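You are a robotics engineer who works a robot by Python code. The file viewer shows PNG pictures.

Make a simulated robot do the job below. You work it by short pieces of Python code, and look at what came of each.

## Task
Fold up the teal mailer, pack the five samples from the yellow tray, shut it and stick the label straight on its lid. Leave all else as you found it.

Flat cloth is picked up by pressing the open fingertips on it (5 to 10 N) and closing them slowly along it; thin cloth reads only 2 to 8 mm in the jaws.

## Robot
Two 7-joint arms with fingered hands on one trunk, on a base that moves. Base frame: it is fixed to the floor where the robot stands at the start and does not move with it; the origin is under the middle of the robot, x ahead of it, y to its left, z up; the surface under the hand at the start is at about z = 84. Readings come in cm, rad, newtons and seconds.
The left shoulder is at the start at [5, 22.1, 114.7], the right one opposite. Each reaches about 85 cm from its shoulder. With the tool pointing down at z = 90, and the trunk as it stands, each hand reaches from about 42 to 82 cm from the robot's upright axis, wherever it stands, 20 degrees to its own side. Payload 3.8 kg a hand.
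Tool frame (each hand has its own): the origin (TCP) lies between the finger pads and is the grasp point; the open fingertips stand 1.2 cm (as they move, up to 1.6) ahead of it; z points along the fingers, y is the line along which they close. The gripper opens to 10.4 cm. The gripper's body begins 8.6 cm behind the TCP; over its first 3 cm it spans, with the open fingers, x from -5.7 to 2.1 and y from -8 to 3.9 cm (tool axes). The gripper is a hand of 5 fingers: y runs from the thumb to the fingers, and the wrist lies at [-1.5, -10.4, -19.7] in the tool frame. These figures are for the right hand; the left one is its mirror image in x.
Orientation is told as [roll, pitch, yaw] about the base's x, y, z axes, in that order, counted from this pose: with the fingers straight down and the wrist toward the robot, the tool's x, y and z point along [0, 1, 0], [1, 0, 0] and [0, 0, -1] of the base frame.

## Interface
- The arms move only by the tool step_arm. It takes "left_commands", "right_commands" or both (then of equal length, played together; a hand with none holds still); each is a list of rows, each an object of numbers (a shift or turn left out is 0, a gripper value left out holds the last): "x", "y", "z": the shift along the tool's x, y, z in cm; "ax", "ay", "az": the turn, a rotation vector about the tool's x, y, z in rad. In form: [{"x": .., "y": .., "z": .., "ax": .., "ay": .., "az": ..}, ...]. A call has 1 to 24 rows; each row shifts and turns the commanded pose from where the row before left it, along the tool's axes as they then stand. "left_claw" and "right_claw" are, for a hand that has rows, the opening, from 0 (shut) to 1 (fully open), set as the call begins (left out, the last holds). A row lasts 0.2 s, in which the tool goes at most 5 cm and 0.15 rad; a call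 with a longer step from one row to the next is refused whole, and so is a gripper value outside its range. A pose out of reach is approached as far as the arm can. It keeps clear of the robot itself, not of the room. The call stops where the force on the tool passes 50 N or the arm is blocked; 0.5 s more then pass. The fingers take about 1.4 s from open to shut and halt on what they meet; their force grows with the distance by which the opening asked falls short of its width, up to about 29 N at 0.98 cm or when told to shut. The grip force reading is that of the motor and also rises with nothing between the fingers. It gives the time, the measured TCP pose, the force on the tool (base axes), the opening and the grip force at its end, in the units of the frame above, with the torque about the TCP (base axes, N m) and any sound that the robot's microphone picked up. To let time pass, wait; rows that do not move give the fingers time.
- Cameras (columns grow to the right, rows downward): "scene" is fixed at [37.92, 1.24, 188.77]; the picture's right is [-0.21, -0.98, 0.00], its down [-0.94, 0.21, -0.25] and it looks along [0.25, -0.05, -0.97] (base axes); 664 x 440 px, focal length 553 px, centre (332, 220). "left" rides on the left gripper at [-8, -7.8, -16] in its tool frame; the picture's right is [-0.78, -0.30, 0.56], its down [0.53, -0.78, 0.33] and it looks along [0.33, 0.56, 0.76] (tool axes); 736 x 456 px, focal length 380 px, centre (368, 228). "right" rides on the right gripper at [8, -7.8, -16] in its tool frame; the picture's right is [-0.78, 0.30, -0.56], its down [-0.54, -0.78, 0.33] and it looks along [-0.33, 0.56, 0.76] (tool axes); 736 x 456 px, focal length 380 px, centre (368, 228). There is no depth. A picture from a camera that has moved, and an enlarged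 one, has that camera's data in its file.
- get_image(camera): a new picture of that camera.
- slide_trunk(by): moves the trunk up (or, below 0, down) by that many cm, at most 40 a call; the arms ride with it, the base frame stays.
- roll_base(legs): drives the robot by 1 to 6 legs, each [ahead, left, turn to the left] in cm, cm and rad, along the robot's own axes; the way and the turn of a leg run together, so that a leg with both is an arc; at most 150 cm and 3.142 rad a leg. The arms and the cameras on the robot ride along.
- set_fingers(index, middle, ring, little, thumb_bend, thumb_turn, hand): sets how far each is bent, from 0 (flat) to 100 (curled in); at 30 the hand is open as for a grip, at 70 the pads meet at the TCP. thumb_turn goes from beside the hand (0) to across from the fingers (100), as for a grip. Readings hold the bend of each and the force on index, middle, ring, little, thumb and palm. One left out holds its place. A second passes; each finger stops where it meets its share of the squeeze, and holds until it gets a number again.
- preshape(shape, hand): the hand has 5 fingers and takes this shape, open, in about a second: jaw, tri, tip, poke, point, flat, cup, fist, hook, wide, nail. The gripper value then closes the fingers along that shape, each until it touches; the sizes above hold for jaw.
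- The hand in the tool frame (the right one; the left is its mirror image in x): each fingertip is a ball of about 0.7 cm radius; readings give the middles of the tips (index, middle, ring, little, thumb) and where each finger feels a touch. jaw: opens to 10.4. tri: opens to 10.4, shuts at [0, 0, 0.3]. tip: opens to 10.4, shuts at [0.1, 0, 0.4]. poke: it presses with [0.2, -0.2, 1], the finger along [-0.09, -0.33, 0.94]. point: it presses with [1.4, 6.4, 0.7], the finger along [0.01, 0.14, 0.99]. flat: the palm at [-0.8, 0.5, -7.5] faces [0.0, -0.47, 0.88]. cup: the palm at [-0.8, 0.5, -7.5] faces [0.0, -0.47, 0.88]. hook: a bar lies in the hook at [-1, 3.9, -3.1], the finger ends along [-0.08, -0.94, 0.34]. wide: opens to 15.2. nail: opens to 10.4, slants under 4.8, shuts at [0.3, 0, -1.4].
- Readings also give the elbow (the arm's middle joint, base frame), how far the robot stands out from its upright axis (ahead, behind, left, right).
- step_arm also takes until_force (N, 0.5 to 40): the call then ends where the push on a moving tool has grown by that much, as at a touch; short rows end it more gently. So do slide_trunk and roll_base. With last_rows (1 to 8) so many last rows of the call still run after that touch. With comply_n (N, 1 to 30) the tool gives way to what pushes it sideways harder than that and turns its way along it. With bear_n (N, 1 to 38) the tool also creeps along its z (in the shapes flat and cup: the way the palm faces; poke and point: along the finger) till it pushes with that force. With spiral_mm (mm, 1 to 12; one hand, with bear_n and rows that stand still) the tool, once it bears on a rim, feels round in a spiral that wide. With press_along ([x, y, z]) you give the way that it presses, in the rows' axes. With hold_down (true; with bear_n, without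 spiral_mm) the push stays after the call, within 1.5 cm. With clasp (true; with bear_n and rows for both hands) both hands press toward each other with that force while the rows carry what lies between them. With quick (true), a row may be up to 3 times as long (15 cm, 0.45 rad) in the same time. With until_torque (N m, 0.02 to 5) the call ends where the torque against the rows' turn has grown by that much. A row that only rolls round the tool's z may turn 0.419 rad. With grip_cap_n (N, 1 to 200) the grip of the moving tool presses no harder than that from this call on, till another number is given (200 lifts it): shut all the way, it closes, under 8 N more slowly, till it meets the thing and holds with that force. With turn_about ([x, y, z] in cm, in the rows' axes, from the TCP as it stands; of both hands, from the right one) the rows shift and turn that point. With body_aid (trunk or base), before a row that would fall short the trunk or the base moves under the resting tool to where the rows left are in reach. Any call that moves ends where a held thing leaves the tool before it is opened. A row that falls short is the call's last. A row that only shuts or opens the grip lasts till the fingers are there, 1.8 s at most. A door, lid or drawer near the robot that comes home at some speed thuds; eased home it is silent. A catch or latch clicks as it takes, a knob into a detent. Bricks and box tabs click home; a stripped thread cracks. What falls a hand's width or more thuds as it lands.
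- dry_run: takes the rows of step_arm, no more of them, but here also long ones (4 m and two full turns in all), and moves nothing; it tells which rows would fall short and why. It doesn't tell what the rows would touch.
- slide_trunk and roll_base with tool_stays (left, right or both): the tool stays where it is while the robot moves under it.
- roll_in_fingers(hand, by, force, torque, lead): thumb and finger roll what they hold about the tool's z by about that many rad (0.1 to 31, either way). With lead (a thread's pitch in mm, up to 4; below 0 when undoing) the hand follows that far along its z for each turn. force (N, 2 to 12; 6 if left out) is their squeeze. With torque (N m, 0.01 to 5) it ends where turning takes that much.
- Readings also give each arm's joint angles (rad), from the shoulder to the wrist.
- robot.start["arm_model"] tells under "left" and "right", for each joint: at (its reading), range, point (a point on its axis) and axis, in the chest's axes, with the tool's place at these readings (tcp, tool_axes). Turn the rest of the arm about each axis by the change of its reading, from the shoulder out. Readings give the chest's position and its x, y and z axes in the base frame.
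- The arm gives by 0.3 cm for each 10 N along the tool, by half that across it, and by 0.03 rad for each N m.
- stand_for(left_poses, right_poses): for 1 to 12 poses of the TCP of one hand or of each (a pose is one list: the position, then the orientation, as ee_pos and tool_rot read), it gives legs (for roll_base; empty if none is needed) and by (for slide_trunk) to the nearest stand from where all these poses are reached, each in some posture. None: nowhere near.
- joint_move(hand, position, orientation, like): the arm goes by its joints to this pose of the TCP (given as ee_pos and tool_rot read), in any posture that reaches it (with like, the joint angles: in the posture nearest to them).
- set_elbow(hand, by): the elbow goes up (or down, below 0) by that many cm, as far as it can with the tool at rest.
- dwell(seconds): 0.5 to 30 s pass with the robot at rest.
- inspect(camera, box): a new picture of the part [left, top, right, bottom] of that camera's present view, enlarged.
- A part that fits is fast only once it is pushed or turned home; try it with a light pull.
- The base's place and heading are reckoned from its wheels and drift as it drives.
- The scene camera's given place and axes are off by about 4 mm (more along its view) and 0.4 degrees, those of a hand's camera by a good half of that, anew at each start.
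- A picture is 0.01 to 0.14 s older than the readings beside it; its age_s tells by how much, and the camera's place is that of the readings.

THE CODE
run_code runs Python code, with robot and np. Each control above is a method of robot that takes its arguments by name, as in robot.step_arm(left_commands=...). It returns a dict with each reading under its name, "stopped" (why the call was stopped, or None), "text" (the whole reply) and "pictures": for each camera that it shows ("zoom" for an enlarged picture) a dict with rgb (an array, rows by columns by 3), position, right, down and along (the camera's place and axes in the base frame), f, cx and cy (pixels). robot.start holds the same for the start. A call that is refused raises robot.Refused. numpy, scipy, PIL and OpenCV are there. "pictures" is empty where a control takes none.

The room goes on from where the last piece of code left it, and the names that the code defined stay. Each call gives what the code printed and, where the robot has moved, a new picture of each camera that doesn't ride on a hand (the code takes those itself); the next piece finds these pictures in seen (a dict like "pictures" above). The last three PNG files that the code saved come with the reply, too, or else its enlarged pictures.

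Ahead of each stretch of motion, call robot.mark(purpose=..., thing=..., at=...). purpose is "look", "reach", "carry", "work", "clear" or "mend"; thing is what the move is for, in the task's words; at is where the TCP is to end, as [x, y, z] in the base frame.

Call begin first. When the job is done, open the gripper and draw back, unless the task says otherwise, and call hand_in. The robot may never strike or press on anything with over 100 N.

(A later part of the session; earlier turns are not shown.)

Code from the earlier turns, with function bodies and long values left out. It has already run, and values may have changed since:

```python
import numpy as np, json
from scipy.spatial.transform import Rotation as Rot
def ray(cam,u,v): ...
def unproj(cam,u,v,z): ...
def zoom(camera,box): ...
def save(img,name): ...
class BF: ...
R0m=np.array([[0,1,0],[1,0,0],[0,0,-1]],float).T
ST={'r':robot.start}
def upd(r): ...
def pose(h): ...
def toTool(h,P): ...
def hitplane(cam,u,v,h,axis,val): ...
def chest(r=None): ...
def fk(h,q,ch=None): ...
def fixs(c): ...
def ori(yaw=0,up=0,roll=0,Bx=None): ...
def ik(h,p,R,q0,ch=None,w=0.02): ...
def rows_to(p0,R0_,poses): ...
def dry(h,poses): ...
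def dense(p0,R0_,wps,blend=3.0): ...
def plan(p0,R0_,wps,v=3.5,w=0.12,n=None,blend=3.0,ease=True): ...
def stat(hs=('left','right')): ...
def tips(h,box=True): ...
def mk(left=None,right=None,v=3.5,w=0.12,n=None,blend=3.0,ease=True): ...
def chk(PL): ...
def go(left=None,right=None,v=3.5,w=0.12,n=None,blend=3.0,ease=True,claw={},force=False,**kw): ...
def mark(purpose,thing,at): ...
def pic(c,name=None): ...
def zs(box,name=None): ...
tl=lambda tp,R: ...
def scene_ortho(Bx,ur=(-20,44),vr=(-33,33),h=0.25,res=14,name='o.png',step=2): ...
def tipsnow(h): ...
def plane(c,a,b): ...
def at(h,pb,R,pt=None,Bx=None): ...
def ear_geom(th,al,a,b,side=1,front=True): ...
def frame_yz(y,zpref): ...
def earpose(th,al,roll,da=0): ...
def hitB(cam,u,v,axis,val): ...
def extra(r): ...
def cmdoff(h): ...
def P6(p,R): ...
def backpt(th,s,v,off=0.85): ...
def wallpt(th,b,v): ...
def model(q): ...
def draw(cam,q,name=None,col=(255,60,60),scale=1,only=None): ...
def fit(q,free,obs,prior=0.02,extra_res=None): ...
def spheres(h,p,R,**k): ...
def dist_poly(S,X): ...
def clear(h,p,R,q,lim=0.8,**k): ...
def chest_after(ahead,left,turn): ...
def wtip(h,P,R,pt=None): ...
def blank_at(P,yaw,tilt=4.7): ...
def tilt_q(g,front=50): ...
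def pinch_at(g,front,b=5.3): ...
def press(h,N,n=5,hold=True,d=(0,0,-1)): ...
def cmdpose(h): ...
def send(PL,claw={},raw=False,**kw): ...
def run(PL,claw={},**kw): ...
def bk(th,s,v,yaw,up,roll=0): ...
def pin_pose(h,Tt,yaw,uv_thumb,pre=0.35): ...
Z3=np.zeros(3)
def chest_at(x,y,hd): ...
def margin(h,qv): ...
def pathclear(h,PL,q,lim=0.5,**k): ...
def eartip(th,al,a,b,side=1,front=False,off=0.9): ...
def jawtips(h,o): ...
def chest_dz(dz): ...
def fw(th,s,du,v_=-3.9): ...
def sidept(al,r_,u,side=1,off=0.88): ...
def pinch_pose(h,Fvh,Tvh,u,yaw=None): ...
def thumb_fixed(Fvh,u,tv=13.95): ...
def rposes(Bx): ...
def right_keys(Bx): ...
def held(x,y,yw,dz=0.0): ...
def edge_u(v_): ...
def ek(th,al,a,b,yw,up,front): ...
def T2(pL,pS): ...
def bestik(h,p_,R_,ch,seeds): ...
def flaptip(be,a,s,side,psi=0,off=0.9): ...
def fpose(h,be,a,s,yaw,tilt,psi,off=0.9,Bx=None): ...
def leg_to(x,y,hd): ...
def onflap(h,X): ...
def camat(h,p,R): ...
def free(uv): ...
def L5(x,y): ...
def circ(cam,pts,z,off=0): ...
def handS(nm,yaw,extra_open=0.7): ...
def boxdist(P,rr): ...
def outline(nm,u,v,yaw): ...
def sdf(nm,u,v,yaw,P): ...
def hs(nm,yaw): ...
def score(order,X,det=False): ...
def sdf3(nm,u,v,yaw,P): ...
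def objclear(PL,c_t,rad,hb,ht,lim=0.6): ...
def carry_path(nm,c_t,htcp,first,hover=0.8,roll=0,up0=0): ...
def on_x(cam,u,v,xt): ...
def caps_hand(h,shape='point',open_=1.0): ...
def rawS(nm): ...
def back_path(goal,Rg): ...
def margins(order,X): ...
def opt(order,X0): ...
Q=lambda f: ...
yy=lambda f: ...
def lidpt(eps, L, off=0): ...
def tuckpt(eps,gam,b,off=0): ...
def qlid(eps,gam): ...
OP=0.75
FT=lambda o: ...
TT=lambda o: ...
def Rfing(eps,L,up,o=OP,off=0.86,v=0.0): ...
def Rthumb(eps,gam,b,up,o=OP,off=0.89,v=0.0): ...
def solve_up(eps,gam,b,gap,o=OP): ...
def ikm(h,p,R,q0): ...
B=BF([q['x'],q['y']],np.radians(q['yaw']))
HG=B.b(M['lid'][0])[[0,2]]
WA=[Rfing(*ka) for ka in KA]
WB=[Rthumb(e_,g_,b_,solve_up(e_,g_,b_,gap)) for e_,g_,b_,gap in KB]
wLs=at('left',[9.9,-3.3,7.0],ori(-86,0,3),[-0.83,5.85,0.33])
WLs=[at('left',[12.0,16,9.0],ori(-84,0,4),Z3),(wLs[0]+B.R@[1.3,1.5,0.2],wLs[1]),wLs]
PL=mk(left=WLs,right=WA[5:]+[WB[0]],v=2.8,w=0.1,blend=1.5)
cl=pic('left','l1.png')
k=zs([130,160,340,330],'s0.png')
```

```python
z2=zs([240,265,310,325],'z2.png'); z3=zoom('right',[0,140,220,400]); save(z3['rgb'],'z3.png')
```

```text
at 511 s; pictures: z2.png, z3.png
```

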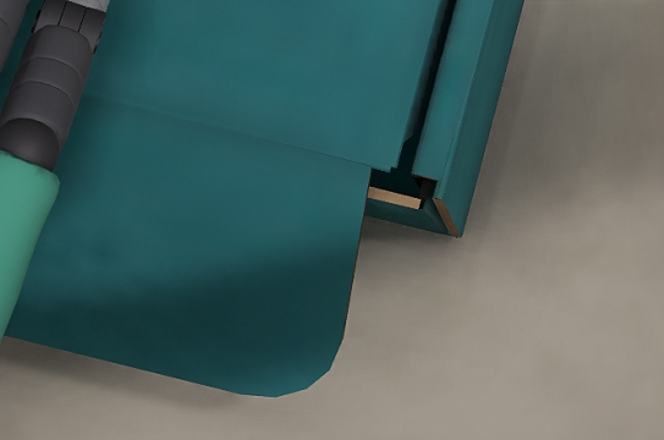

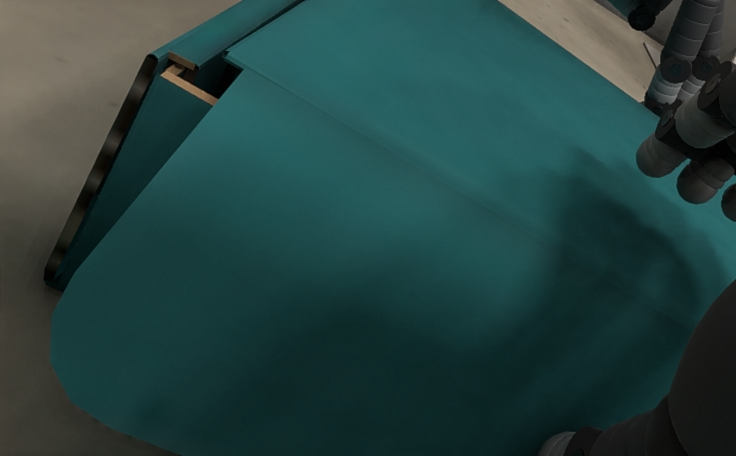

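```python
def fit_close(q,obs,free=('x','y','yaw','lid','tuck','front','back')):
    global HG,B
    q=fit(q,list(free),obs); B=BF([q['x'],q['y']],np.radians(q['yaw'])); M=model(q); HG=B.b(M['lid'][0])[[0,2]]
    eps=90-q['lid']-(q['back']-90); print('eps',round(eps,1),'gam',round(q['tuck'],1),'hinge',HG.round(2),'front top',B.b(M['front'][1])[[0,2]].round(2),'crease',B.b(M['tuck'][0])[[0,2]].round(2),'tip',B.b(M['tuck'][3])[[0,2]].round(2))
    return q,eps
def thumb_b(q):
    p,R=pose('right'); t=ST['r']['right_fingertips'][4]; M=model(q)['tuck']; e=(M[1]-M[0])/5.6; X=p+R@t-M[0]; n=np.cross(e,B.R[:,1]); print('thumb b,n',round(X@e,2),round(X@n,2),'box',B.b(p+R@t).round(2))
q0=qlid(3,50); q0['x']+=0.5; q0['y']-=0.25
obs=[(z2,'lid',2,391,171),(z2,'tuck',7,370,168),(z2,'tuck',6,343,340),(z2,'tuck',4,262,397),(z2,'front',2,421,204),(z2,'base',3,459,237),(z3,'lid',1,224,57),(z3,'tuck',0,243,69),(z3,'front',1,163,74),(z3,'base',0,48,285),(z3,'tuck',1,68,284),(z3,'tuck',3,78,410),(k,'back',1,184,23),(k,'back',2,536,106),(cl,'back',2,322,86)]
q,eps=fit_close(q0,obs); thumb_b(q); draw(z3,q,'z3.png',only=['lid','tuck','front']); draw(z2,q,'z2.png',only=['lid','tuck','front'])
```

```text
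{'x': 64.31, 'y': 12.82, 'yaw': -26.27, 'lid': 89.62, 'tuck': 43.71, 'front': 88.21, 'back': 88.85} res cm [0.13 0.15 0.2  0.15 0.08 0.07 0.06 0.04 0.29 0.26 0.13 0.45 0.35 0.33
 0.09]
eps 1.5 gam 43.7 hinge [8.56 8.4 ] front top [-8.65  8.3 ] crease [-7.93  8.84] tip [-13.56   3.74]
thumb b,n 4.87 -1.2 box [-12.34   0.03   6.46]
at 511 s; pictures: z3.png, z2.png
```

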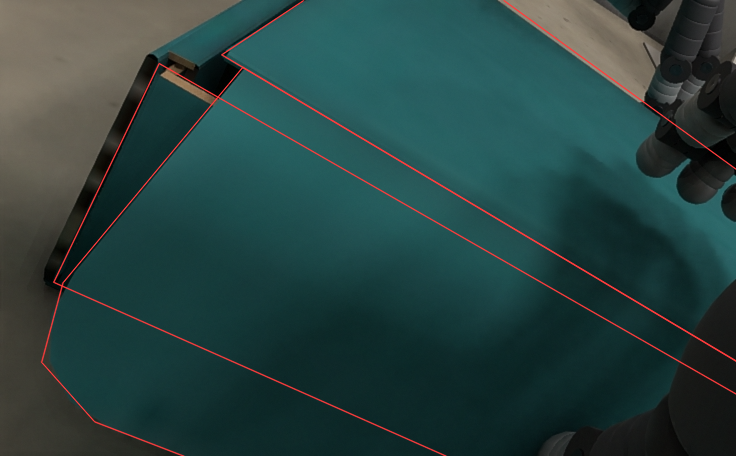

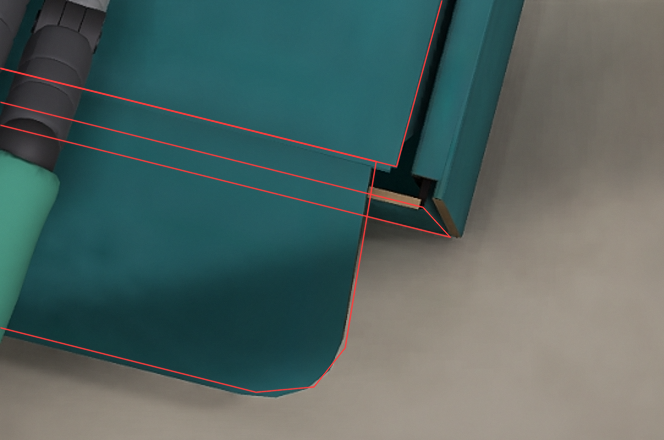

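```python
def WT(KB): return [Rthumb(e_,g_,b_,solve_up(e_,g_,b_,gap)) for e_,g_,b_,gap in KB]
KB2=[(4,56,4.8,0.9),(9,70,4.7,0.9),(16,83,4.6,0.9),(22,90,4.6,0.9)]
W=WT(KB2)
for w,kb in zip(W,KB2): print(B.b(w[0]+w[1]@TT(OP)).round(2),np.degrees(Rot.from_matrix(w[1]@R0m.T).as_euler('xyz'))[1].round(1),clear('right',*w,qlid(*kb[:2]),0.7,shape='jaw',open_=OP))
r=run(mk(right=W,v=0.9,w=0.06,blend=0.8),until_force=10); stat()
cr=pic('right','r1.png');cl=pic('left');z2=zs([240,255,320,325],'z2.png'); z3=zoom('right',[0,100,300,456]); save(z3['rgb'],'z3.png')
```

```text
[-11.55  -0.     6.31] -31.4 {'thumb-tuck': 0.1}
[-10.79   0.     7.3 ] -31.3 {'thumb-tuck': 0.1}
[-9.91  0.    9.06] -27.1 {'thumb-front': 0.6, 'thumb-tuck': 0.1}
[-9.28 -0.   10.65] -22.3 {'thumb-tuck': 0.1}
  > right_touch: [-, -, -, -, [0.35, -5.31, 1.05]]
right n 7 err [ 0.16 -0.18  0.19] 0.003
L tcp [73.83 11.07 91.41] box [9.31 2.64 7.41] rpy [   2.9    0.2 -112.2] F [-0.5, 1.0, 0.1] w 10.35 ff [0.1, 0.1, 0.0, 0.0, 0.0, 0.1] q [1.31, 0.27, -0.9, 1.06, 1.41, -1.37, -0.9]
R tcp [59.91 14.9  96.83] box [-4.86 -0.09 12.83] rpy [  0.2 -22.2 -26.4] F [-0.7, -0.1, 1.0] w 7.74 ff [0.1, 0.0, 0.0, 0.1, 0.5, 0.0] q [2.07, 0.52, -1.98, 2.28, 0.62, -1.45, 1.93]
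at 514 s; pictures: scene, r1.png, z2.png, z3.png
```

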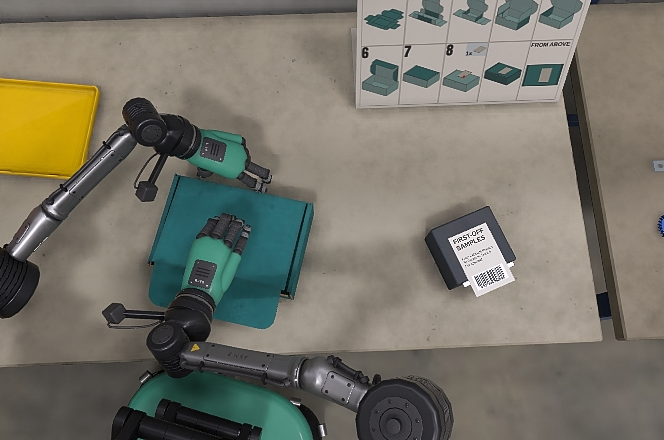

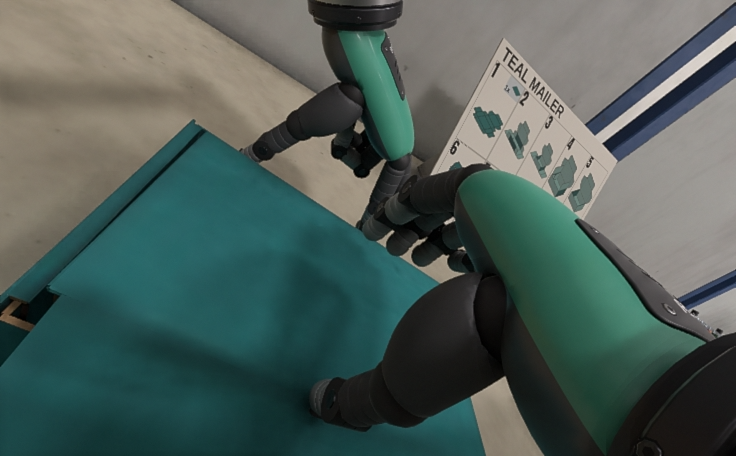

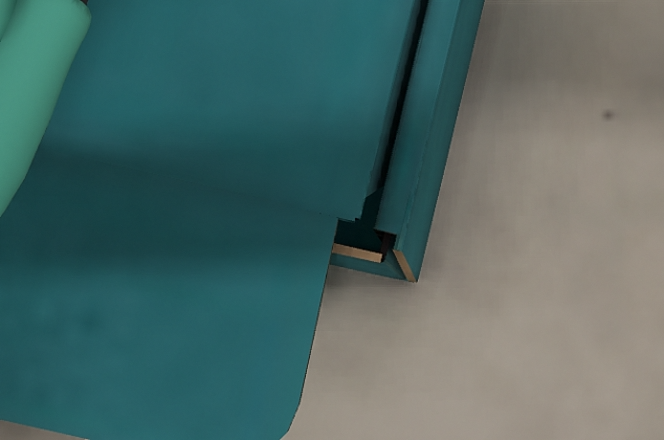

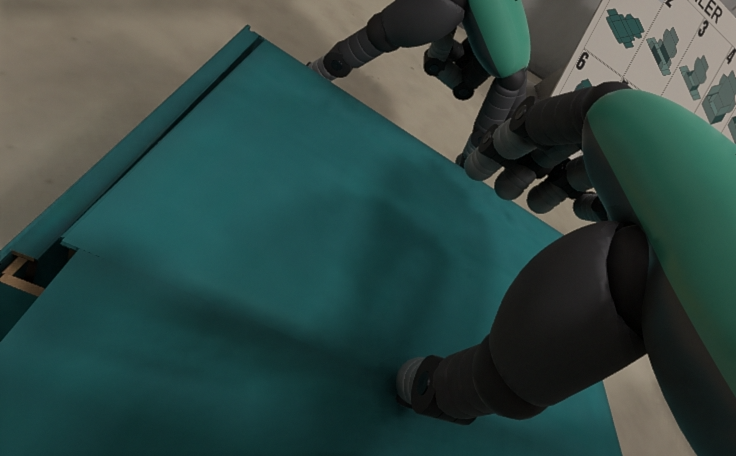

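```python
k=zs([130,160,340,340],'s0.png')
print(ST['r']['right_fingertips'])
z2=zs([235,265,315,335],'z2.png')
```

```text
[[0.56, 4.61, 0.36], [-1.08, 4.55, 0.41], [-2.79, 4.74, 0.02], [-4.2, 4.67, -1.4], [0.03, -4.71, 0.29]]
at 514 s; pictures: s0.png, z2.png
```

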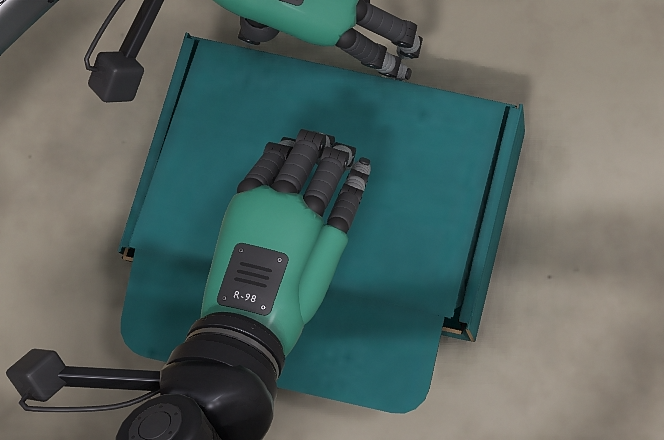

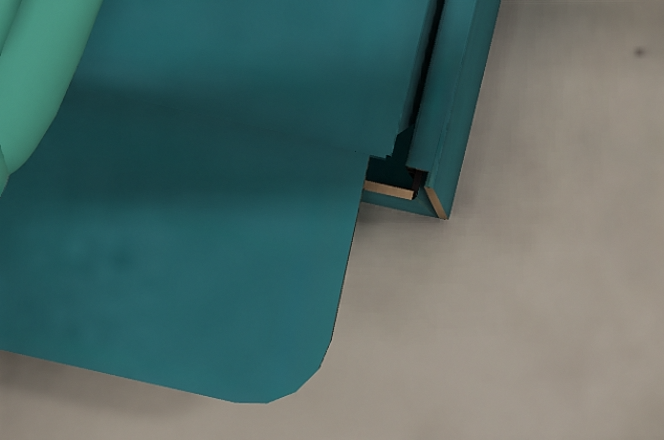

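```python
obs=[(z2,'lid',2,388,158),(z2,'tuck',7,368,156),(z2,'tuck',6,331,342),(z2,'tuck',4,255,403),(z2,'front',2,414,194),(z2,'base',3,447,218),(z3,'lid',1,63,242),(z3,'tuck',0,78,250),(z3,'front',1,1,280),(k,'back',1,186,35),(k,'back',2,522,105),(z3,'back',1,249,27),(k,'tuck',1,121,325)]
q_push=dict(q); HG_push=HG.copy(); B_push=B
q,eps=fit_close(q,obs); thumb_b(q)
print('moved since push', B_push.b([q['x'],q['y'],84]).round(2), B_push.b(model(q)['lid'][0]).round(2), HG_push)
```

```text
{'x': 63.6, 'y': 13.05, 'yaw': -24.42, 'lid': 87.04, 'tuck': 19.49, 'front': 87.28, 'back': 89.04} res cm [0.19 0.25 0.24 0.11 0.15 0.12 0.17 0.12 0.3  0.3  0.39 0.14 0.21]
eps 3.9 gam 19.5 hinge [8.54 8.4 ] front top [-8.78  8.29] crease [-7.92  9.53] tip [-15.25   7.49]
thumb b,n 0.09 -1.32 box [-8.37  0.33 10.78]
moved since push [-0.74 -0.11  0.  ] [ 7.41 11.96  8.4 ] [8.56455143 8.39834879]
at 514 s; pictures: none, as the robot has not moved
```

```python
OP=1.0
for ro in (-4,-6):
    w=at('left',[8.4+0.14+0.05+0.72+0.12,-3.3,1.9],ori(-86.5,0,ro),[-0.83,5.85,0.33]); j,er=ik('left',*w,ST['r']['left_joint angles'])
    th=B.b(w[0]+w[1]@[-0.11,-5.67,0.19]); print(ro,B.b(w[0]).round(2),th.round(2),clear('left',*w,q,1.0,shape='tri',open_=1),j.round(2),round(er,2))
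wLs=at('left',[9.43,-3.3,1.9],ori(-86.5,0,-6),[-0.83,5.85,0.33])
def WT(KB,o=1.0): return [Rthumb(e_,g_,b_,solve_up(e_,g_,b_,gap+(0.89-off)*0.3,o),o,off) for e_,g_,b_,gap,off in KB]
KB3=[(3,20,3.0,0.6,0.89),(2,24,5.2,0.2,0.89),(2,42,5.2,0.2,0.7),(3.5,52,5.1,0.25,0.6),(5.5,62,5.0,0.3,0.55)]
KB4=[(10,72,4.9,0.5,0.55),(16,83,4.8,0.6,0.55),(23,91,4.7,0.6,0.55),(28,97,4.6,0.5,0.6),(29.5,104,4.6,0.3,0.6)]
for w,kb in zip(WT(KB3+KB4),KB3+KB4):
    up=-np.degrees(Rot.from_matrix(w[1]@R0m.T).as_euler('xyz'))[1]
    S1,r1,_=spheres('right',*w,shape='jaw',open_=1); S2,r2,_=spheres('left',*wLs,shape='tri',open_=1); dd=(np.linalg.norm(S1[:,None]-S2[None],axis=2)-r1[:,None]-r2[None]).min()
    print(kb[:3],B.b(w[0]+w[1]@TT(OP)).round(2),'up',up.round(1),'pad angle',round(kb[1]-kb[0]-up),clear('right',*w,qlid(*kb[:2]),0.5,shape='jaw',open_=OP),'hands',dd.round(1))
pL,RL=pose('left')
PL=mk(left=[(wLs[0]+B.R@[0.5,0,2.5],wLs[1]),wLs],right=WT(KB3[:2]),v=1.5,w=0.08,blend=1.0); print(chk(PL))
r=robot.dry_run(left_commands=rows_to(pL,RL,[wLs]*10),right_commands=rows_to(*pose('right'),WT(KB3+KB4))); print(r['text'][:400])
```

```text
-4 [9.92 2.59 2.17] [9.45 8.24 1.99] {'thumb-back': -0.4, 'finger-back': -0.0, 'palm-back': 0.6, 'thumb-lid': -0.4, 'finger-lid': -0.0, 'palm-lid': 0.6, 'finger-table': 1.0} [ 1.28  0.2  -0.9   0.86  1.44 -1.37 -0.98] 0.0
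-6 [9.93 2.59 2.14] [9.46 8.24 1.96] {'thumb-back': -0.1, 'finger-back': 0.1, 'palm-back': 0.7, 'thumb-lid': -0.1, 'finger-lid': 0.2, 'palm-lid': 0.7, 'finger-table': 0.9} [ 1.3   0.17 -0.89  0.79  1.46 -1.39 -1.  ] 0.0
(3, 20, 3.0) [-11.07  -0.     9.24] up 5.7 pad angle 11 {'thumb-tuck': 0.1} hands 7.2
(2, 24, 5.2) [-13.11  -0.     7.85] up 10.2 pad angle 12 {'finger-lid': 0.2, 'thumb-tuck': 0.1} hands 9.4
(2, 42, 5.2) [-12.39   0.     6.17] up 18.1 pad angle 22 {'finger-lid': 0.1, 'thumb-tuck': -0.1} hands 9.1
(3.5, 52, 5.1) [-11.76  -0.     5.98] up 20.4 pad angle 28 {'finger-lid': 0.1, 'thumb-tuck': -0.2} hands 8.6
(5.5, 62, 5.0) [-11.1   -0.     6.11] up 21.6 pad angle 35 {'finger-lid': 0.2, 'thumb-tuck': -0.3} hands 8.0
(10, 72, 4.9) [-10.5   0.    7.2] up 20.3 pad angle 42 {'finger-lid': 0.5, 'thumb-tuck': -0.3} hands 7.4
(16, 83, 4.8) [-9.71  0.    8.74] up 16.4 pad angle 51 {'thumb-front': 0.2, 'thumb-tuck': -0.3} hands 6.5
(23, 91, 4.7) [-8.92 -0.   10.69] up 9.7 pad angle 58 {'thumb-lid': 0.4, 'thumb-tuck': -0.3} hands 5.6
(28, 97, 4.6) [-8.24 -0.   12.07] up 3.8 pad angle 65 {'thumb-lid': 0.0, 'thumb-tuck': -0.2} hands 4.9
(29.5, 104, 4.6) [-7.63  0.   12.25] up 1.2 pad angle 73 {'thumb-lid': -0.5, 'finger-lid': 0.4, 'thumb-tuck': -0.5} hands 4.2
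True
every row is in reach
left fingertips at the last pose, as now bent (base frame): [[70.9, 6.2, 85.9], [72.5, 5.5, 85.6], [76.9, 10.9, 91.3], [78.1, 10.7, 91.9], [75.8, 16.9, 85.9]]
right fingertips at the last pose, as now bent (base frame): [[66.6, 12.4, 96.3], [65.9, 10.8, 96.3], [65.3, 9.3, 96.7], [64.6, 8.0, 98.1], [57.9, 15.7, 96.1]]
at 514 s; pictures: scene
```

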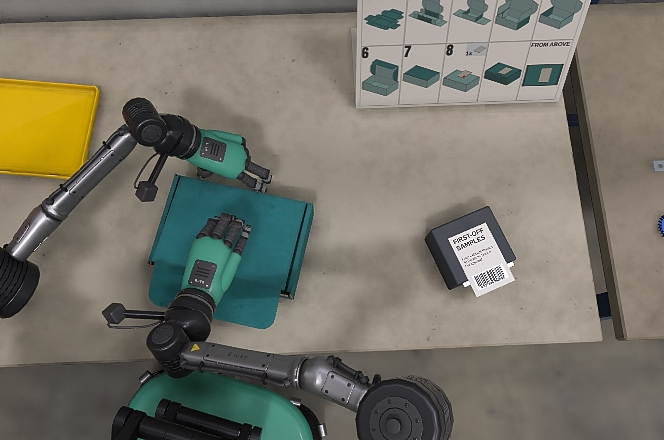

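```python
mark('mend','tuck flap of the teal mailer',WT(KB3[1:2])[0][0])
r=run(PL,claw={'right':1.0}); stat(); print(r['right_fingertips'])
mark('work','tuck flap of the teal mailer',WT(KB3[-1:])[0][0])
r=run(mk(right=WT(KB3[2:]),v=0.8,w=0.06,blend=0.5),until_force=12); stat(); print(r['right_fingertips'][4])
cr=pic('right','r1.png');cl=pic('left','l1.png');z2=zs([235,255,315,325],'z2.png'); z3=zoom('right',[0,100,300,456]); k=zs([130,160,340,340])
```

```text
> right_touch: [-, -, -, -, [0.15, -5.23, 0.97]]
left n 7 err [0.19 0.09 0.06] 0.005
right n 7 err [ 0.01 -0.02 -0.09] 0.005
L tcp [73.9  11.39 86.2 ] box [10.07  2.75  2.2 ] rpy [  -5.8    0.  -110.8] F [0.4, 0.3, 1.0] w 10.35 ff [0.0, 0.0, 0.0, 0.1, 0.0, 0.0] q [1.31, 0.18, -0.92, 0.8, 1.48, -1.38, -0.99]
R tcp [56.94 16.06 93.05] box [-7.31 -0.01  9.05] rpy [ -0.1 -10.  -24.6] F [-0.4, -1.0, 0.4] w 9.39 ff [0.0, 0.0, 0.0, 0.0, 0.4, 0.0] q [2.03, 0.55, -1.97, 2.29, 0.79, -1.37, 1.85]
[[0.71, 5.97, 0.32], [-1.11, 5.92, 0.42], [-2.69, 5.94, 0.01], [-4.44, 5.76, -1.92], [0.06, -5.49, 0.16]]
  > left_touch: [[-1.55, 5.74, 0.32], -, -, -, [-1.49, -3.8, -5.45]]
  > right_touch: [-, -, -, -, [0.01, -5.75, 0.66]]
right n 5 err [-0.14  0.17  0.2 ] 0.008
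L tcp [73.89 11.42 86.25] box [10.05  2.77  2.25] rpy [-5.800e+00 -1.000e-01 -1.109e+02] F [1.7, 0.5, 0.2] w 10.25 ff [0.7, 0.0, 0.0, 0.1, 1.6, 0.0] q [1.31, 0.18, -0.92, 0.79, 1.48, -1.38, -1.0]
R tcp [58.27 15.57 92.72] box [-5.89  0.09  8.72] rpy [ -0.1 -21.1 -24.5] F [-4.7, 1.4, 3.7] w 9.57 ff [0.0, 0.0, 0.0, 0.0, 6.7, 0.0] q [2.0, 0.51, -2.06, 2.31, 0.51, -1.45, 1.99]
[-0.02, -5.97, 0.1]
at 519 s; pictures: scene, r1.png, l1.png, z2.png
```

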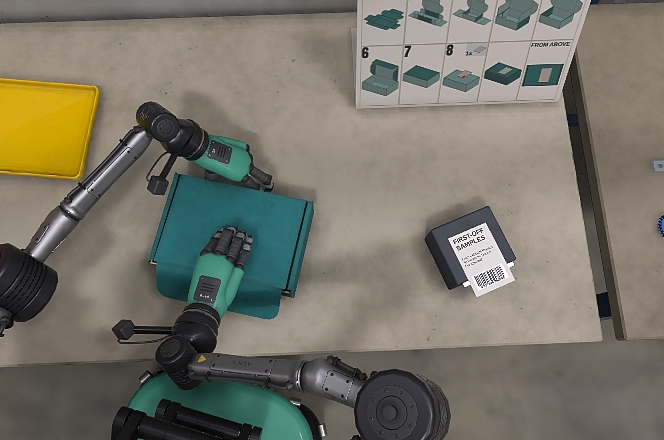

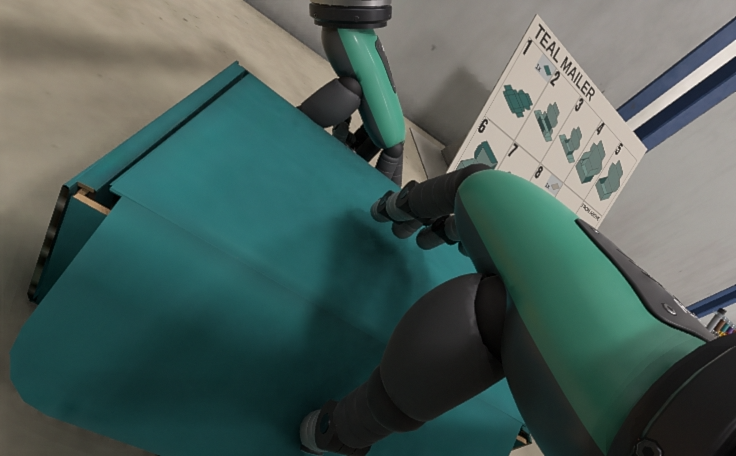

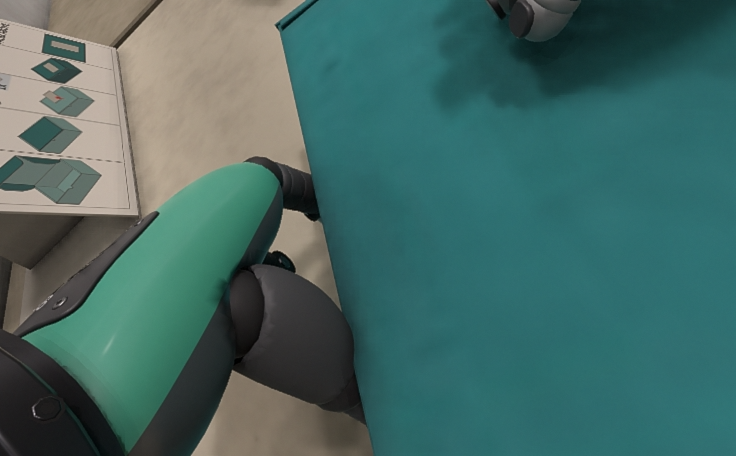

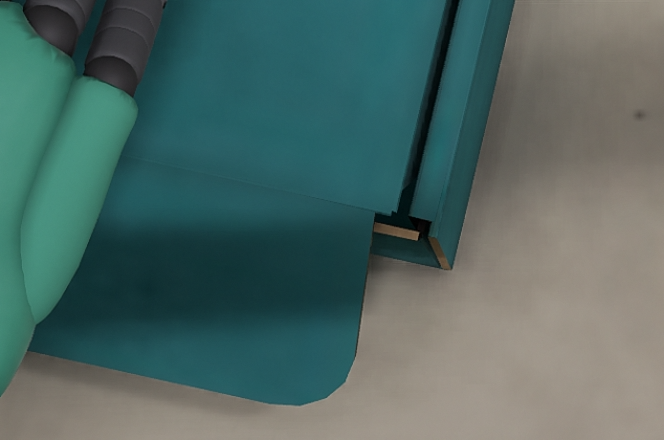

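```python
save(k['rgb'],'s0.png'); save(z3['rgb'],'z3.png')
obs=[(z2,'lid',2,395,214),(z2,'tuck',7,375,213),(z2,'tuck',6,356,357),(z2,'tuck',4,290,405),(z2,'front',2,418,236),(z2,'base',3,450,269),(cr,'lid',1,110,191),(cr,'tuck',0,121,196),(cr,'front',1,75,195),(cr,'base',0,30,300),(cr,'tuck',1,19,332),(cr,'tuck',3,27,403),(cr,'back',1,237,62),(cl,'back',2,276,25)]
q['pitch']=0
q1,eps=fit_close(q,obs,free=('x','y','yaw','lid','tuck','front','back','pitch')); thumb_b(q1)
q,eps=fit_close(q,obs); thumb_b(q)
p,R=pose('right'); print(B.R.T@ST['r']['right_force'], B.R.T@ST['r']['left_force'],B.b(p+R@[0.01,-5.75,0.66]))
```

```text
{'x': 63.99, 'y': 12.84, 'yaw': -24.72, 'lid': 89.19, 'tuck': 46.48, 'front': 89.41, 'back': 89.56, 'pitch': -0.48} res cm [0.09 0.16 0.18 0.13 0.17 0.1  0.21 0.08 0.3  0.18 0.21 0.53 0.29 0.04]
eps 1.3 gam 46.5 hinge [8.39 8.47] front top [-8.55  8.23] crease [-8.1   8.69] tip [-13.41   3.25]
thumb b,n 4.22 -1.15 box [-11.87   0.04   6.47]
{'x': 63.97, 'y': 12.85, 'yaw': -24.72, 'lid': 89.18, 'tuck': 46.57, 'front': 88.89, 'back': 89.83} res cm [0.1  0.17 0.18 0.12 0.16 0.09 0.2  0.08 0.33 0.2  0.21 0.53 0.26 0.09]
eps 1.0 gam 46.6 hinge [8.42 8.4 ] front top [-8.56  8.3 ] crease [-8.07  8.69] tip [-13.39   3.26]
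thumb b,n 4.22 -1.15 box [-11.85   0.05   6.47]
[-4.85480278 -0.6934623   3.7       ] [1.33519483 1.16501278 0.2       ] [-11.43915378   0.07708139   6.03048136]
at 519 s; pictures: s0.png, z3.png
```

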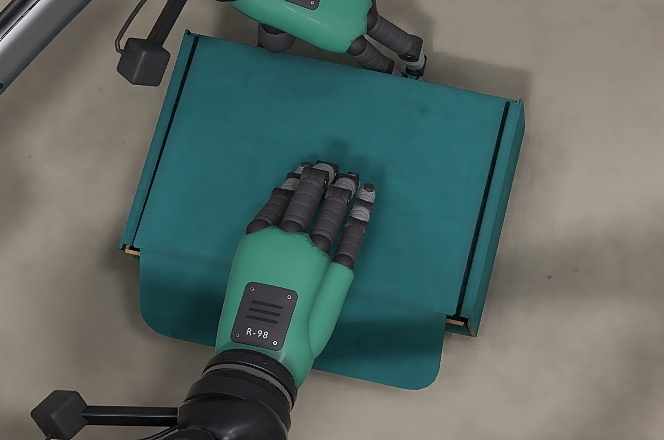

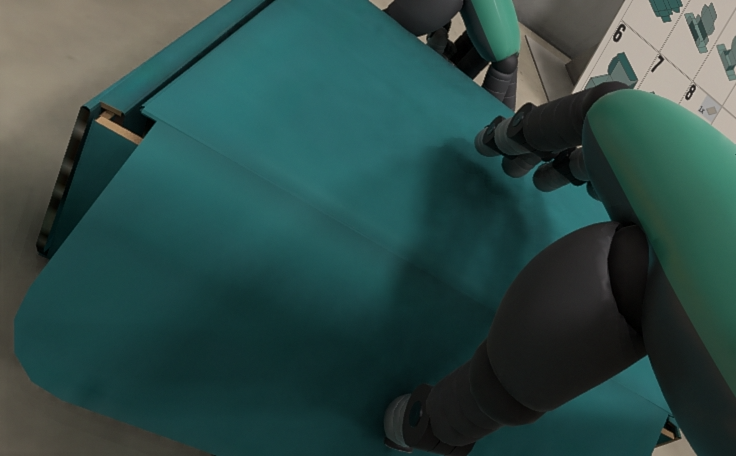

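```python
KB5=[(2.5,54,4.35,0.4,0.65),(5.5,65,4.35,0.5,0.6)]
W=WT(KB5)
for w in W: print(B.b(w[0]+w[1]@TT(OP)).round(2),-np.degrees(Rot.from_matrix(w[1]@R0m.T).as_euler('xyz'))[1].round(1))
r=run(mk(right=W,v=0.4,w=0.04,blend=0.3,ease=False),until_force=10); stat()
def snap():
    global cr,cl,z2,k
    cr=pic('right','r1.png');cl=pic('left');z2=zs([235,255,315,325],'z2.png'); k=zs([130,160,340,340],'s0.png')
    p,R=pose('right'); r=ST['r']; print('FR',(B.R.T@r['right_force']).round(1),'FL',(B.R.T@r['left_force']).round(1),'thumb',B.b(p+R@r['right_fingertips'][4]).round(2),r['right_fingertips'][4])
snap()
```

```text
[-11.28   0.     6.12] 19.6
[-10.72   0.     6.54] 20.2
  > left_touch: [[-1.39, 5.66, 0.31], -, -, -, [-1.51, -3.42, -5.57]]
  > right_touch: [-, -, -, -, [0.1, -5.8, 0.46]]
right n 4 err [-0.28  0.03 -0.05] 0.014
L tcp [73.98 11.31 86.09] box [9.74 2.79 2.09] rpy [-5.900e+00 -1.000e-01 -1.107e+02] F [5.9, -1.8, 0.5] w 9.74 ff [2.6, 0.0, 0.1, 0.0, 3.9, 0.0] q [1.31, 0.18, -0.92, 0.78, 1.48, -1.38, -1.0]
R tcp [58.91 15.08 92.77] box [-5.53 -0.09  8.77] rpy [  0.  -19.5 -24.4] F [-8.5, 2.7, 2.1] w 9.56 ff [0.1, 0.0, 0.1, 0.0, 7.1, 0.0] q [2.0, 0.52, -2.04, 2.28, 0.55, -1.4, 1.95]
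FR [-8.9 -1.1  2.1] FL [6.1 0.8 0.5] thumb [-11.18   0.04   6.8 ] [0.16, -5.99, -0.03]
at 523 s; pictures: scene, r1.png, z2.png, s0.png
```

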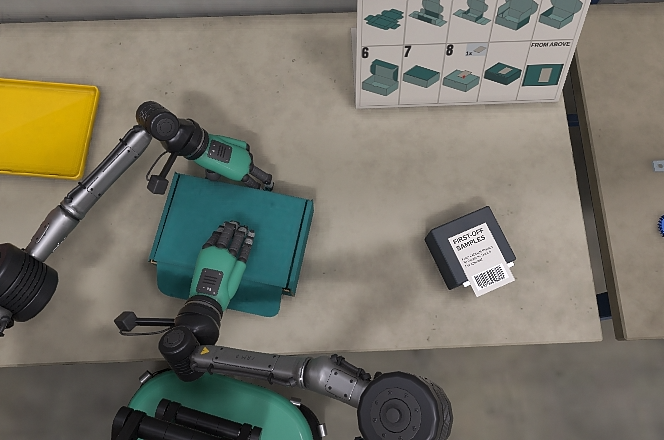

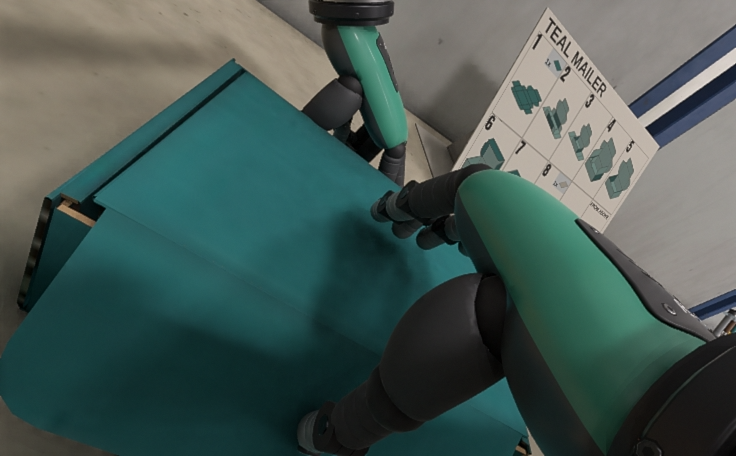

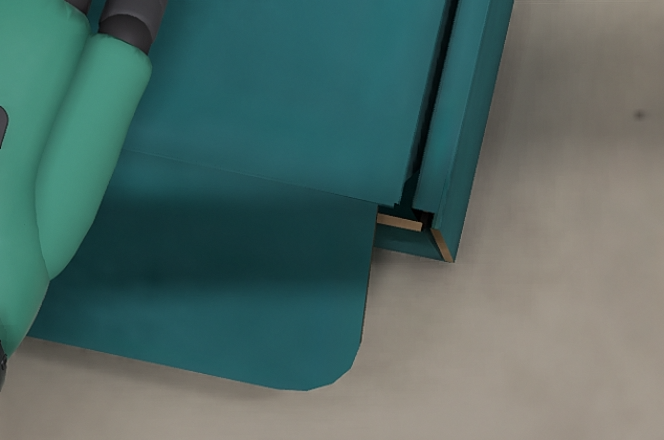

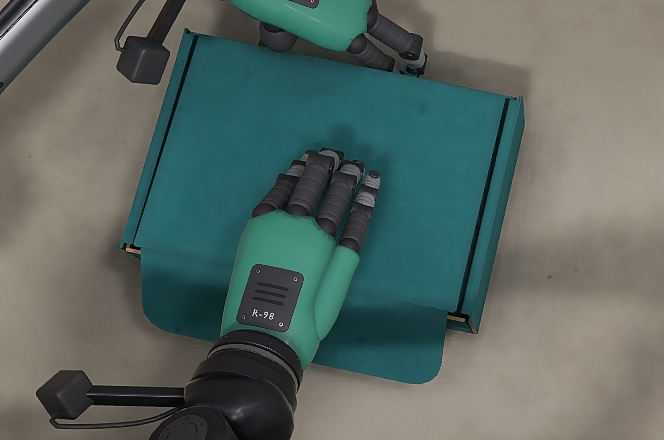

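```python
obs=[(z2,'lid',2,397,206),(z2,'tuck',7,378,204),(z2,'tuck',6,361,345),(z2,'tuck',4,298,390),(z2,'front',2,421,227),(z2,'base',3,453,262),(cr,'lid',1,93,201),(cr,'tuck',0,105,207),(cr,'front',1,58,207),(cr,'base',0,20,305),(cr,'back',1,233,60),(cr,'tuck',3,16,419)]
q,eps=fit_close(q,obs); thumb_b(q)
save(draw(cr,q,only=['lid','tuck','front'],scale=1),'r1.png')
z3=zoom('right',[0,170,200,340]); save(z3['rgb'],'z3.png')
```

```text
{'x': 64.16, 'y': 12.83, 'yaw': -24.14, 'lid': 88.3, 'tuck': 48.49, 'front': 88.62, 'back': 90.57} res cm [0.11 0.15 0.23 0.17 0.17 0.1  0.21 0.1  0.35 0.16 0.19 0.46]
eps 1.1 gam 48.5 hinge [8.32 8.4 ] front top [-8.59  8.3 ] crease [-8.18  8.72] tip [-13.33   3.13]
thumb b,n 3.58 -1.04 box [-11.37   0.09   6.8 ]
at 525 s; pictures: r1.png, z3.png
```

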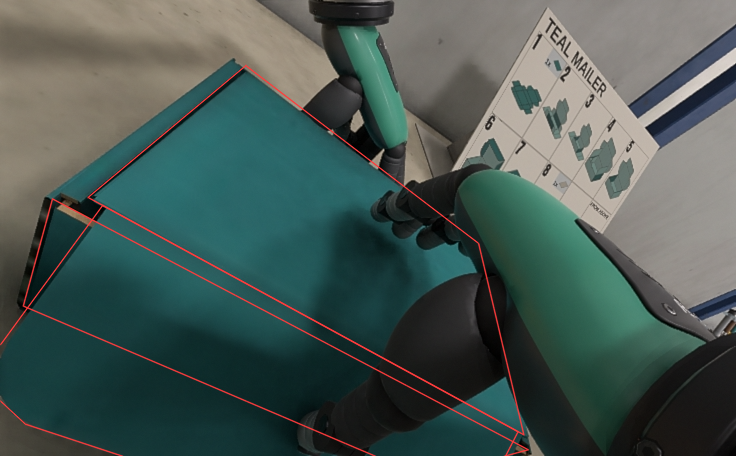

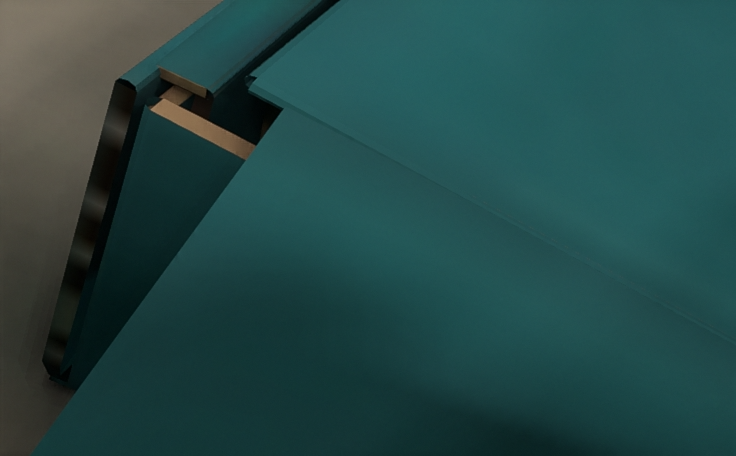

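```python
z3=zoom('right',[280,270,500,456]); im=np.clip((z3['rgb']/255.)**0.6*255,0,255).astype(np.uint8); save(im,'z3.png')
cT=camat('left',np.zeros(3),np.eye(3))
def onx(cam,u,v,xt): d=ray(cam,u,v); o=cam['position']; return (o+d*(xt-o[0])/d[0]).round(2)
print('L open IP pin',onx(cT,412,408,-0.9),'closed-ish(0.42)',onx(cT,402,369,-0.9),' 0.72',onx(cT,408,398,-0.9))
z1=zoom('left',[200,250,460,456]); save(np.clip((z1['rgb']/255.)**0.6*255,0,255).astype(np.uint8),'z1.png')
```

```text
L open IP pin [-0.9  -5.56 -1.87] closed-ish(0.42) [-0.9  -4.03 -1.57]  0.72 [-0.9  -5.18 -1.92]
at 527 s; pictures: z3.png, z1.png
```

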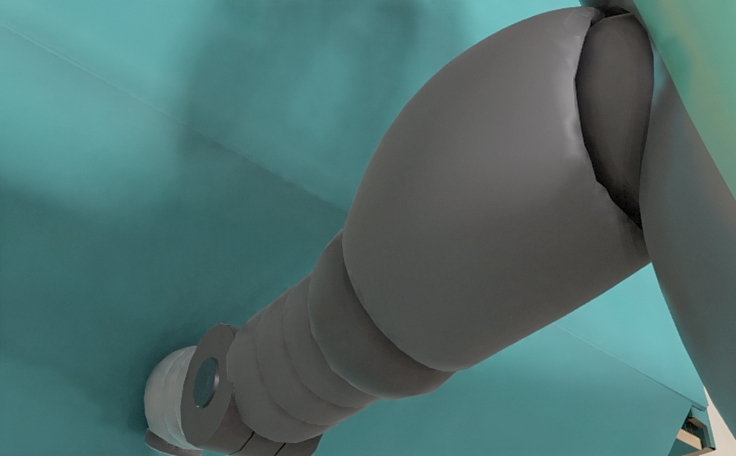

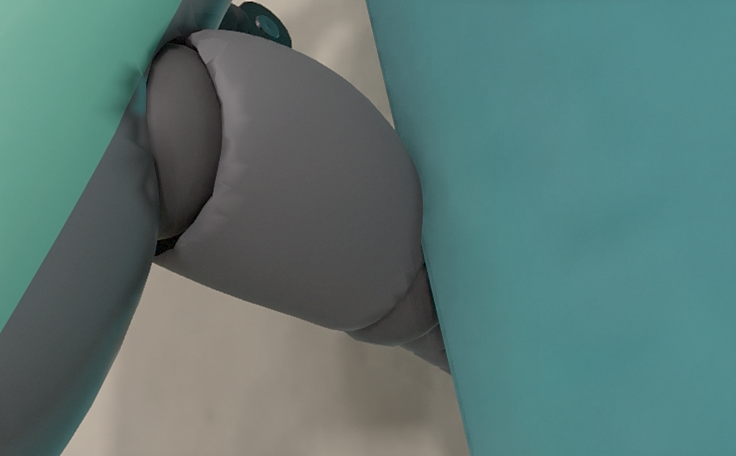

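```python
from scipy.optimize import brentq
def Rpt(P,pt,eps,gap,v=0.0):
    def w_(up): return at('right',[P[0],v,P[1]],ori(0,up,0),pt)
    def f(up):
        w=w_(up); x=B.b(w[0]+w[1]@FT(1.0))[[0,2]]-HG; e=np.radians(eps); return x@[np.sin(e),np.cos(e)]-0.9-gap
    return w_(brentq(f,-35,60))
TC=np.array([0,-4.95,-1.2]); T1=TT(1.0)
Wre=[Rpt((-12.4,8.3),T1,3,0.2),Rpt((-14.6,9.2),T1,5,0.0),Rpt((-16.6,9.3),T1,6,0.0),Rpt(tuckpt(14,23,7.6)+[-0.7,0],TC,14,0.0)]
KE=[(14,24),(19,45),(25,65),(30,84),(34,97),(35,104)]
WE=[Rpt(tuckpt(e_,g_,7.6),TC,e_,0.15) for e_,g_ in KE]
for w,kb in zip(Wre+WE,[(3,30),(5,24),(6,24),(14,23)]+KE):
    print(kb,B.b(w[0]+w[1]@T1).round(2),'up',-np.degrees(Rot.from_matrix(w[1]@R0m.T).as_euler('xyz'))[1].round(1),clear('right',*w,qlid(*kb),0.7,shape='jaw',open_=1))
r=robot.dry_run(right_commands=rows_to(*pose('right'),Wre+WE)); print(r['text'][:60])
mark('mend','tuck flap of the teal mailer',Wre[-1][0])
r=run(mk(right=Wre,v=1.3,w=0.07,blend=0.8)); stat(('right',)); snap()
```

```text
(3, 30) [-12.4   0.    8.3] up 8.8 {'finger-lid': 0.2, 'thumb-tuck': 0.2}
(5, 24) [-14.6  -0.    9.2] up 5.9 {'finger-lid': 0.0, 'thumb-tuck': 0.7}
(6, 24) [-16.6   0.    9.3] up 7.4 {'finger-lid': 0.0}
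(14, 23) [-16.43  -0.     9.54] up 15.9 {'finger-lid': 0.0, 'thumb-tuck': 0.5}
(14, 24) [-15.69   0.     9.41] up 16.5 {'finger-lid': 0.2, 'thumb-tuck': -0.1}
(19, 45) [-14.37   0.     8.71] up 25.2 {'finger-lid': 0.1, 'thumb-tuck': -0.1}
(25, 65) [-12.58   0.     8.75] up 29.7 {'finger-lid': 0.1, 'thumb-tuck': -0.1}
(30, 84) [-10.55   0.     8.76] up 30.1 {'finger-lid': 0.1, 'thumb-tuck': -0.1}
(34, 97) [-9.05  0.    9.13] up 26.0 {'thumb-front': 0.1, 'finger-lid': 0.1, 'palm-lid': 0.5, 'thumb-tuck': -0.1, 'palm-tuck': 0.5}
(35, 104) [-8.23 -0.    9.05] up 23.6 {'thumb-front': -0.0, 'finger-lid': 0.1, 'palm-lid': -0.3, 'thumb-tuck': -0.1, 'palm-tuck': -0.3}
every row is in reach
right fingertips at the last pose, as 
  > right_touch: [-, [-1.13, 5.61, 0.92], -, -, -]
right n 9 err [ 0.27 -0.19  0.07] 0.01
R tcp [54.57 17.06 95.48] box [-10.48  -0.06  11.48] rpy [  0.1 -16.4 -24.5] F [0.5, 0.0, 0.3] w 9.81 ff [0.0, 0.3, 0.0, 0.1, 0.0, 0.0] q [2.08, 0.55, -1.97, 2.42, 0.72, -1.48, 1.96]
FR [0.5 0.2 0.3] FL [-0.1  1.3 -0.7] thumb [-16.2   -0.05   9.72] [-0.02, -5.98, 0.08]
at 532 s; pictures: scene, r1.png, z2.png, s0.png
```

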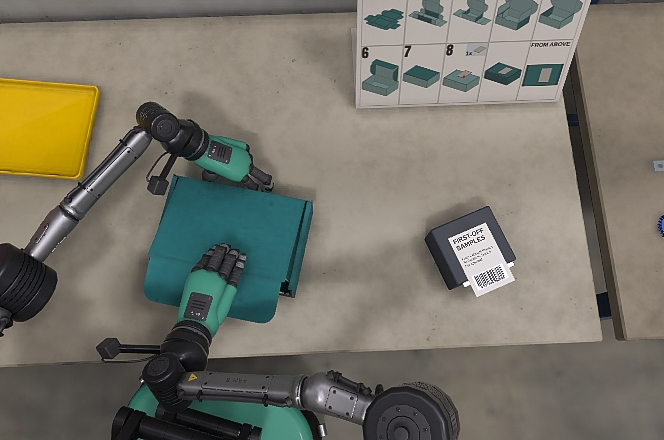

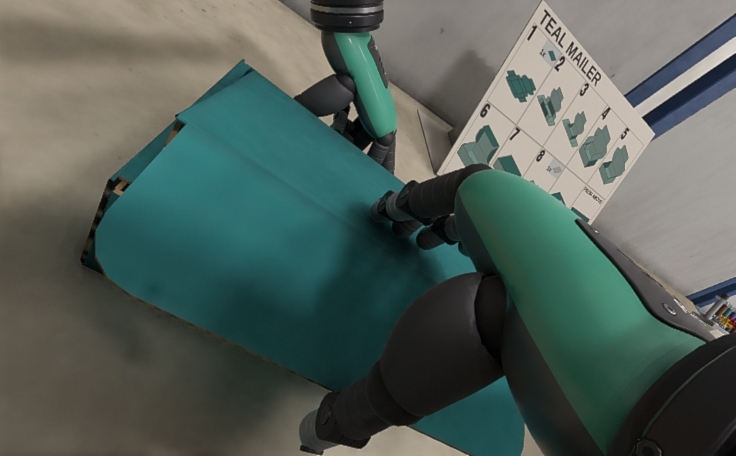

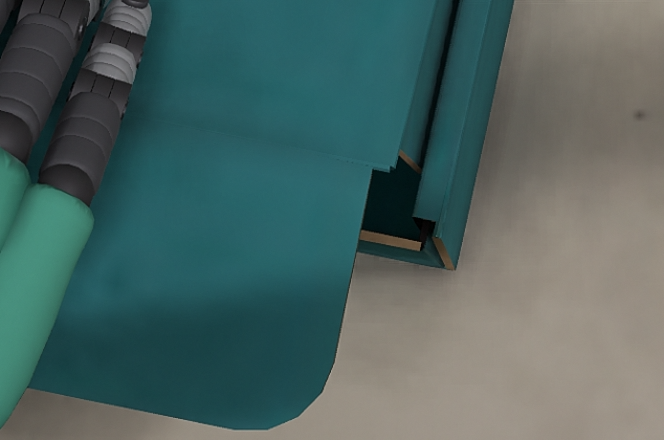

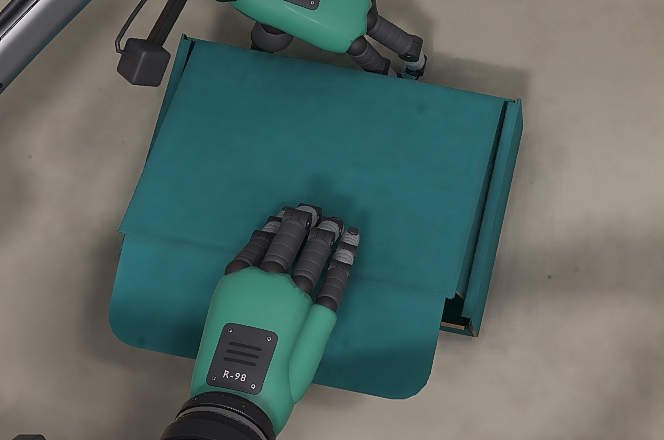

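```python
obs=[(z2,'lid',2,394,170),(z2,'tuck',7,373,170),(z2,'tuck',6,334,366),(z2,'tuck',4,255,430),(z2,'front',2,421,247),(z2,'base',3,455,269),(cr,'lid',1,176,116),(cr,'tuck',0,185,122),(cr,'base',0,83,262),(cr,'back',1,243,60),(cr,'tuck',1,104,211),(cr,'tuck',3,112,282),(k,'lid',1,119,232),(k,'back',1,184,36),(k,'back',2,520,100)]
q0=qlid(14,24); q,eps=fit_close(q0,obs)
def tip_tool(q):
    p,R=pose('right'); M=model(q)['tuck']; X=(M[3]+M[4])/2; print('tuck tip in tool',(R.T@(X-p)).round(2))
tip_tool(q); save(draw(cr,q,only=['lid','tuck','front']),'r1.png')
p,R=pose('right'); cT=camat('right',np.zeros(3),np.eye(3))
print([(R.T@(unproj(cr,*uv,z)-p)).round(2) for uv in ((330,390),) for z in (94.5,95,95.5)])
```

```text
{'x': 63.82, 'y': 13.02, 'yaw': -23.45, 'lid': 75.68, 'tuck': 24.23, 'front': 86.82, 'back': 89.09} res cm [0.07 0.16 0.2  0.25 0.13 0.05 0.15 0.09 0.18 0.21 0.2  0.36 0.15 0.26
 0.35]
eps 15.2 gam 24.2 hinge [8.53 8.4 ] front top [-8.85  8.29] crease [-7.39 12.73] tip [-14.9   11.55]
tuck tip in tool [-0.11 -4.59 -1.42]
[array([ 0.21, -4.54, -0.31]), array([ 0.49, -4.65, -0.87]), array([ 0.77, -4.77, -1.42])]
at 532 s; pictures: r1.png
```

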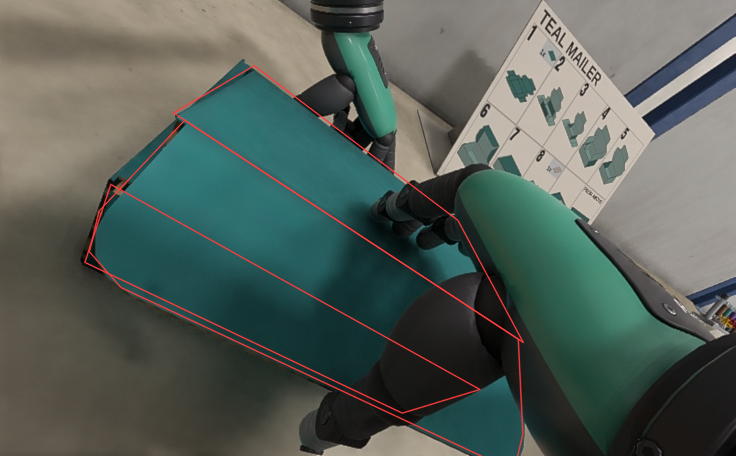

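```python
HG=np.array([8.75,8.4]); TC=np.array([0,-4.95,-1.35])
KE=[(15.2,25),(17,35),(20,47),(25,66)]
WE=[Rpt(tuckpt(e_,g_,7.6)+[dx,0],TC,e_,0.4) for (e_,g_),dx in zip(KE,(0,0.15,0.2,0.2))]
for w in WE: print(B.b(w[0]+w[1]@TC).round(2),-np.degrees(Rot.from_matrix(w[1]@R0m.T).as_euler('xyz'))[1].round(1))
mark('work','tuck flap of the teal mailer',WE[-1][0])
r=run(mk(right=WE,v=0.6,w=0.05,blend=0.3,ease=False),until_force=14); stat(); snap()
```

```text
[-14.66  -0.    11.43] 18.1
[-14.11  -0.    10.88] 22.8
[-13.33  -0.    10.59] 27.3
[-11.74   0.    10.39] 32.1
  > left_touch: [[-1.33, 6.0, 0.23], -, -, -, [-0.72, -6.0, 0.25]]
  > right_touch: [-, -, -, -, [0.1, -4.69, -2.02]]
right n 7 err [-0.15  0.2   0.03] 0.01
L tcp [73.98 11.38 86.16] box [9.98 2.54 2.16] rpy [  -5.9    0.  -110.6] F [4.6, -1.3, -0.6] w 9.57 ff [3.3, 0.1, 0.0, 0.1, 1.1, 0.0] q [1.31, 0.18, -0.92, 0.79, 1.49, -1.37, -0.99]
R tcp [57.4  15.93 95.9 ] box [-7.04  0.12 11.9 ] rpy [  0.2 -31.6 -23.3] F [-5.5, 1.6, 1.2] w 9.72 ff [0.0, 0.0, 0.0, 0.0, 4.5, 0.0] q [2.08, 0.48, -2.12, 2.42, 0.36, -1.57, 2.1]
FR [-5.7 -0.7  1.2] FL [ 4.7  0.6 -0.6] thumb [-11.89   0.05   8.63] [-0.05, -5.84, 0.24]
at 535 s; pictures: scene, r1.png, z2.png, s0.png
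```

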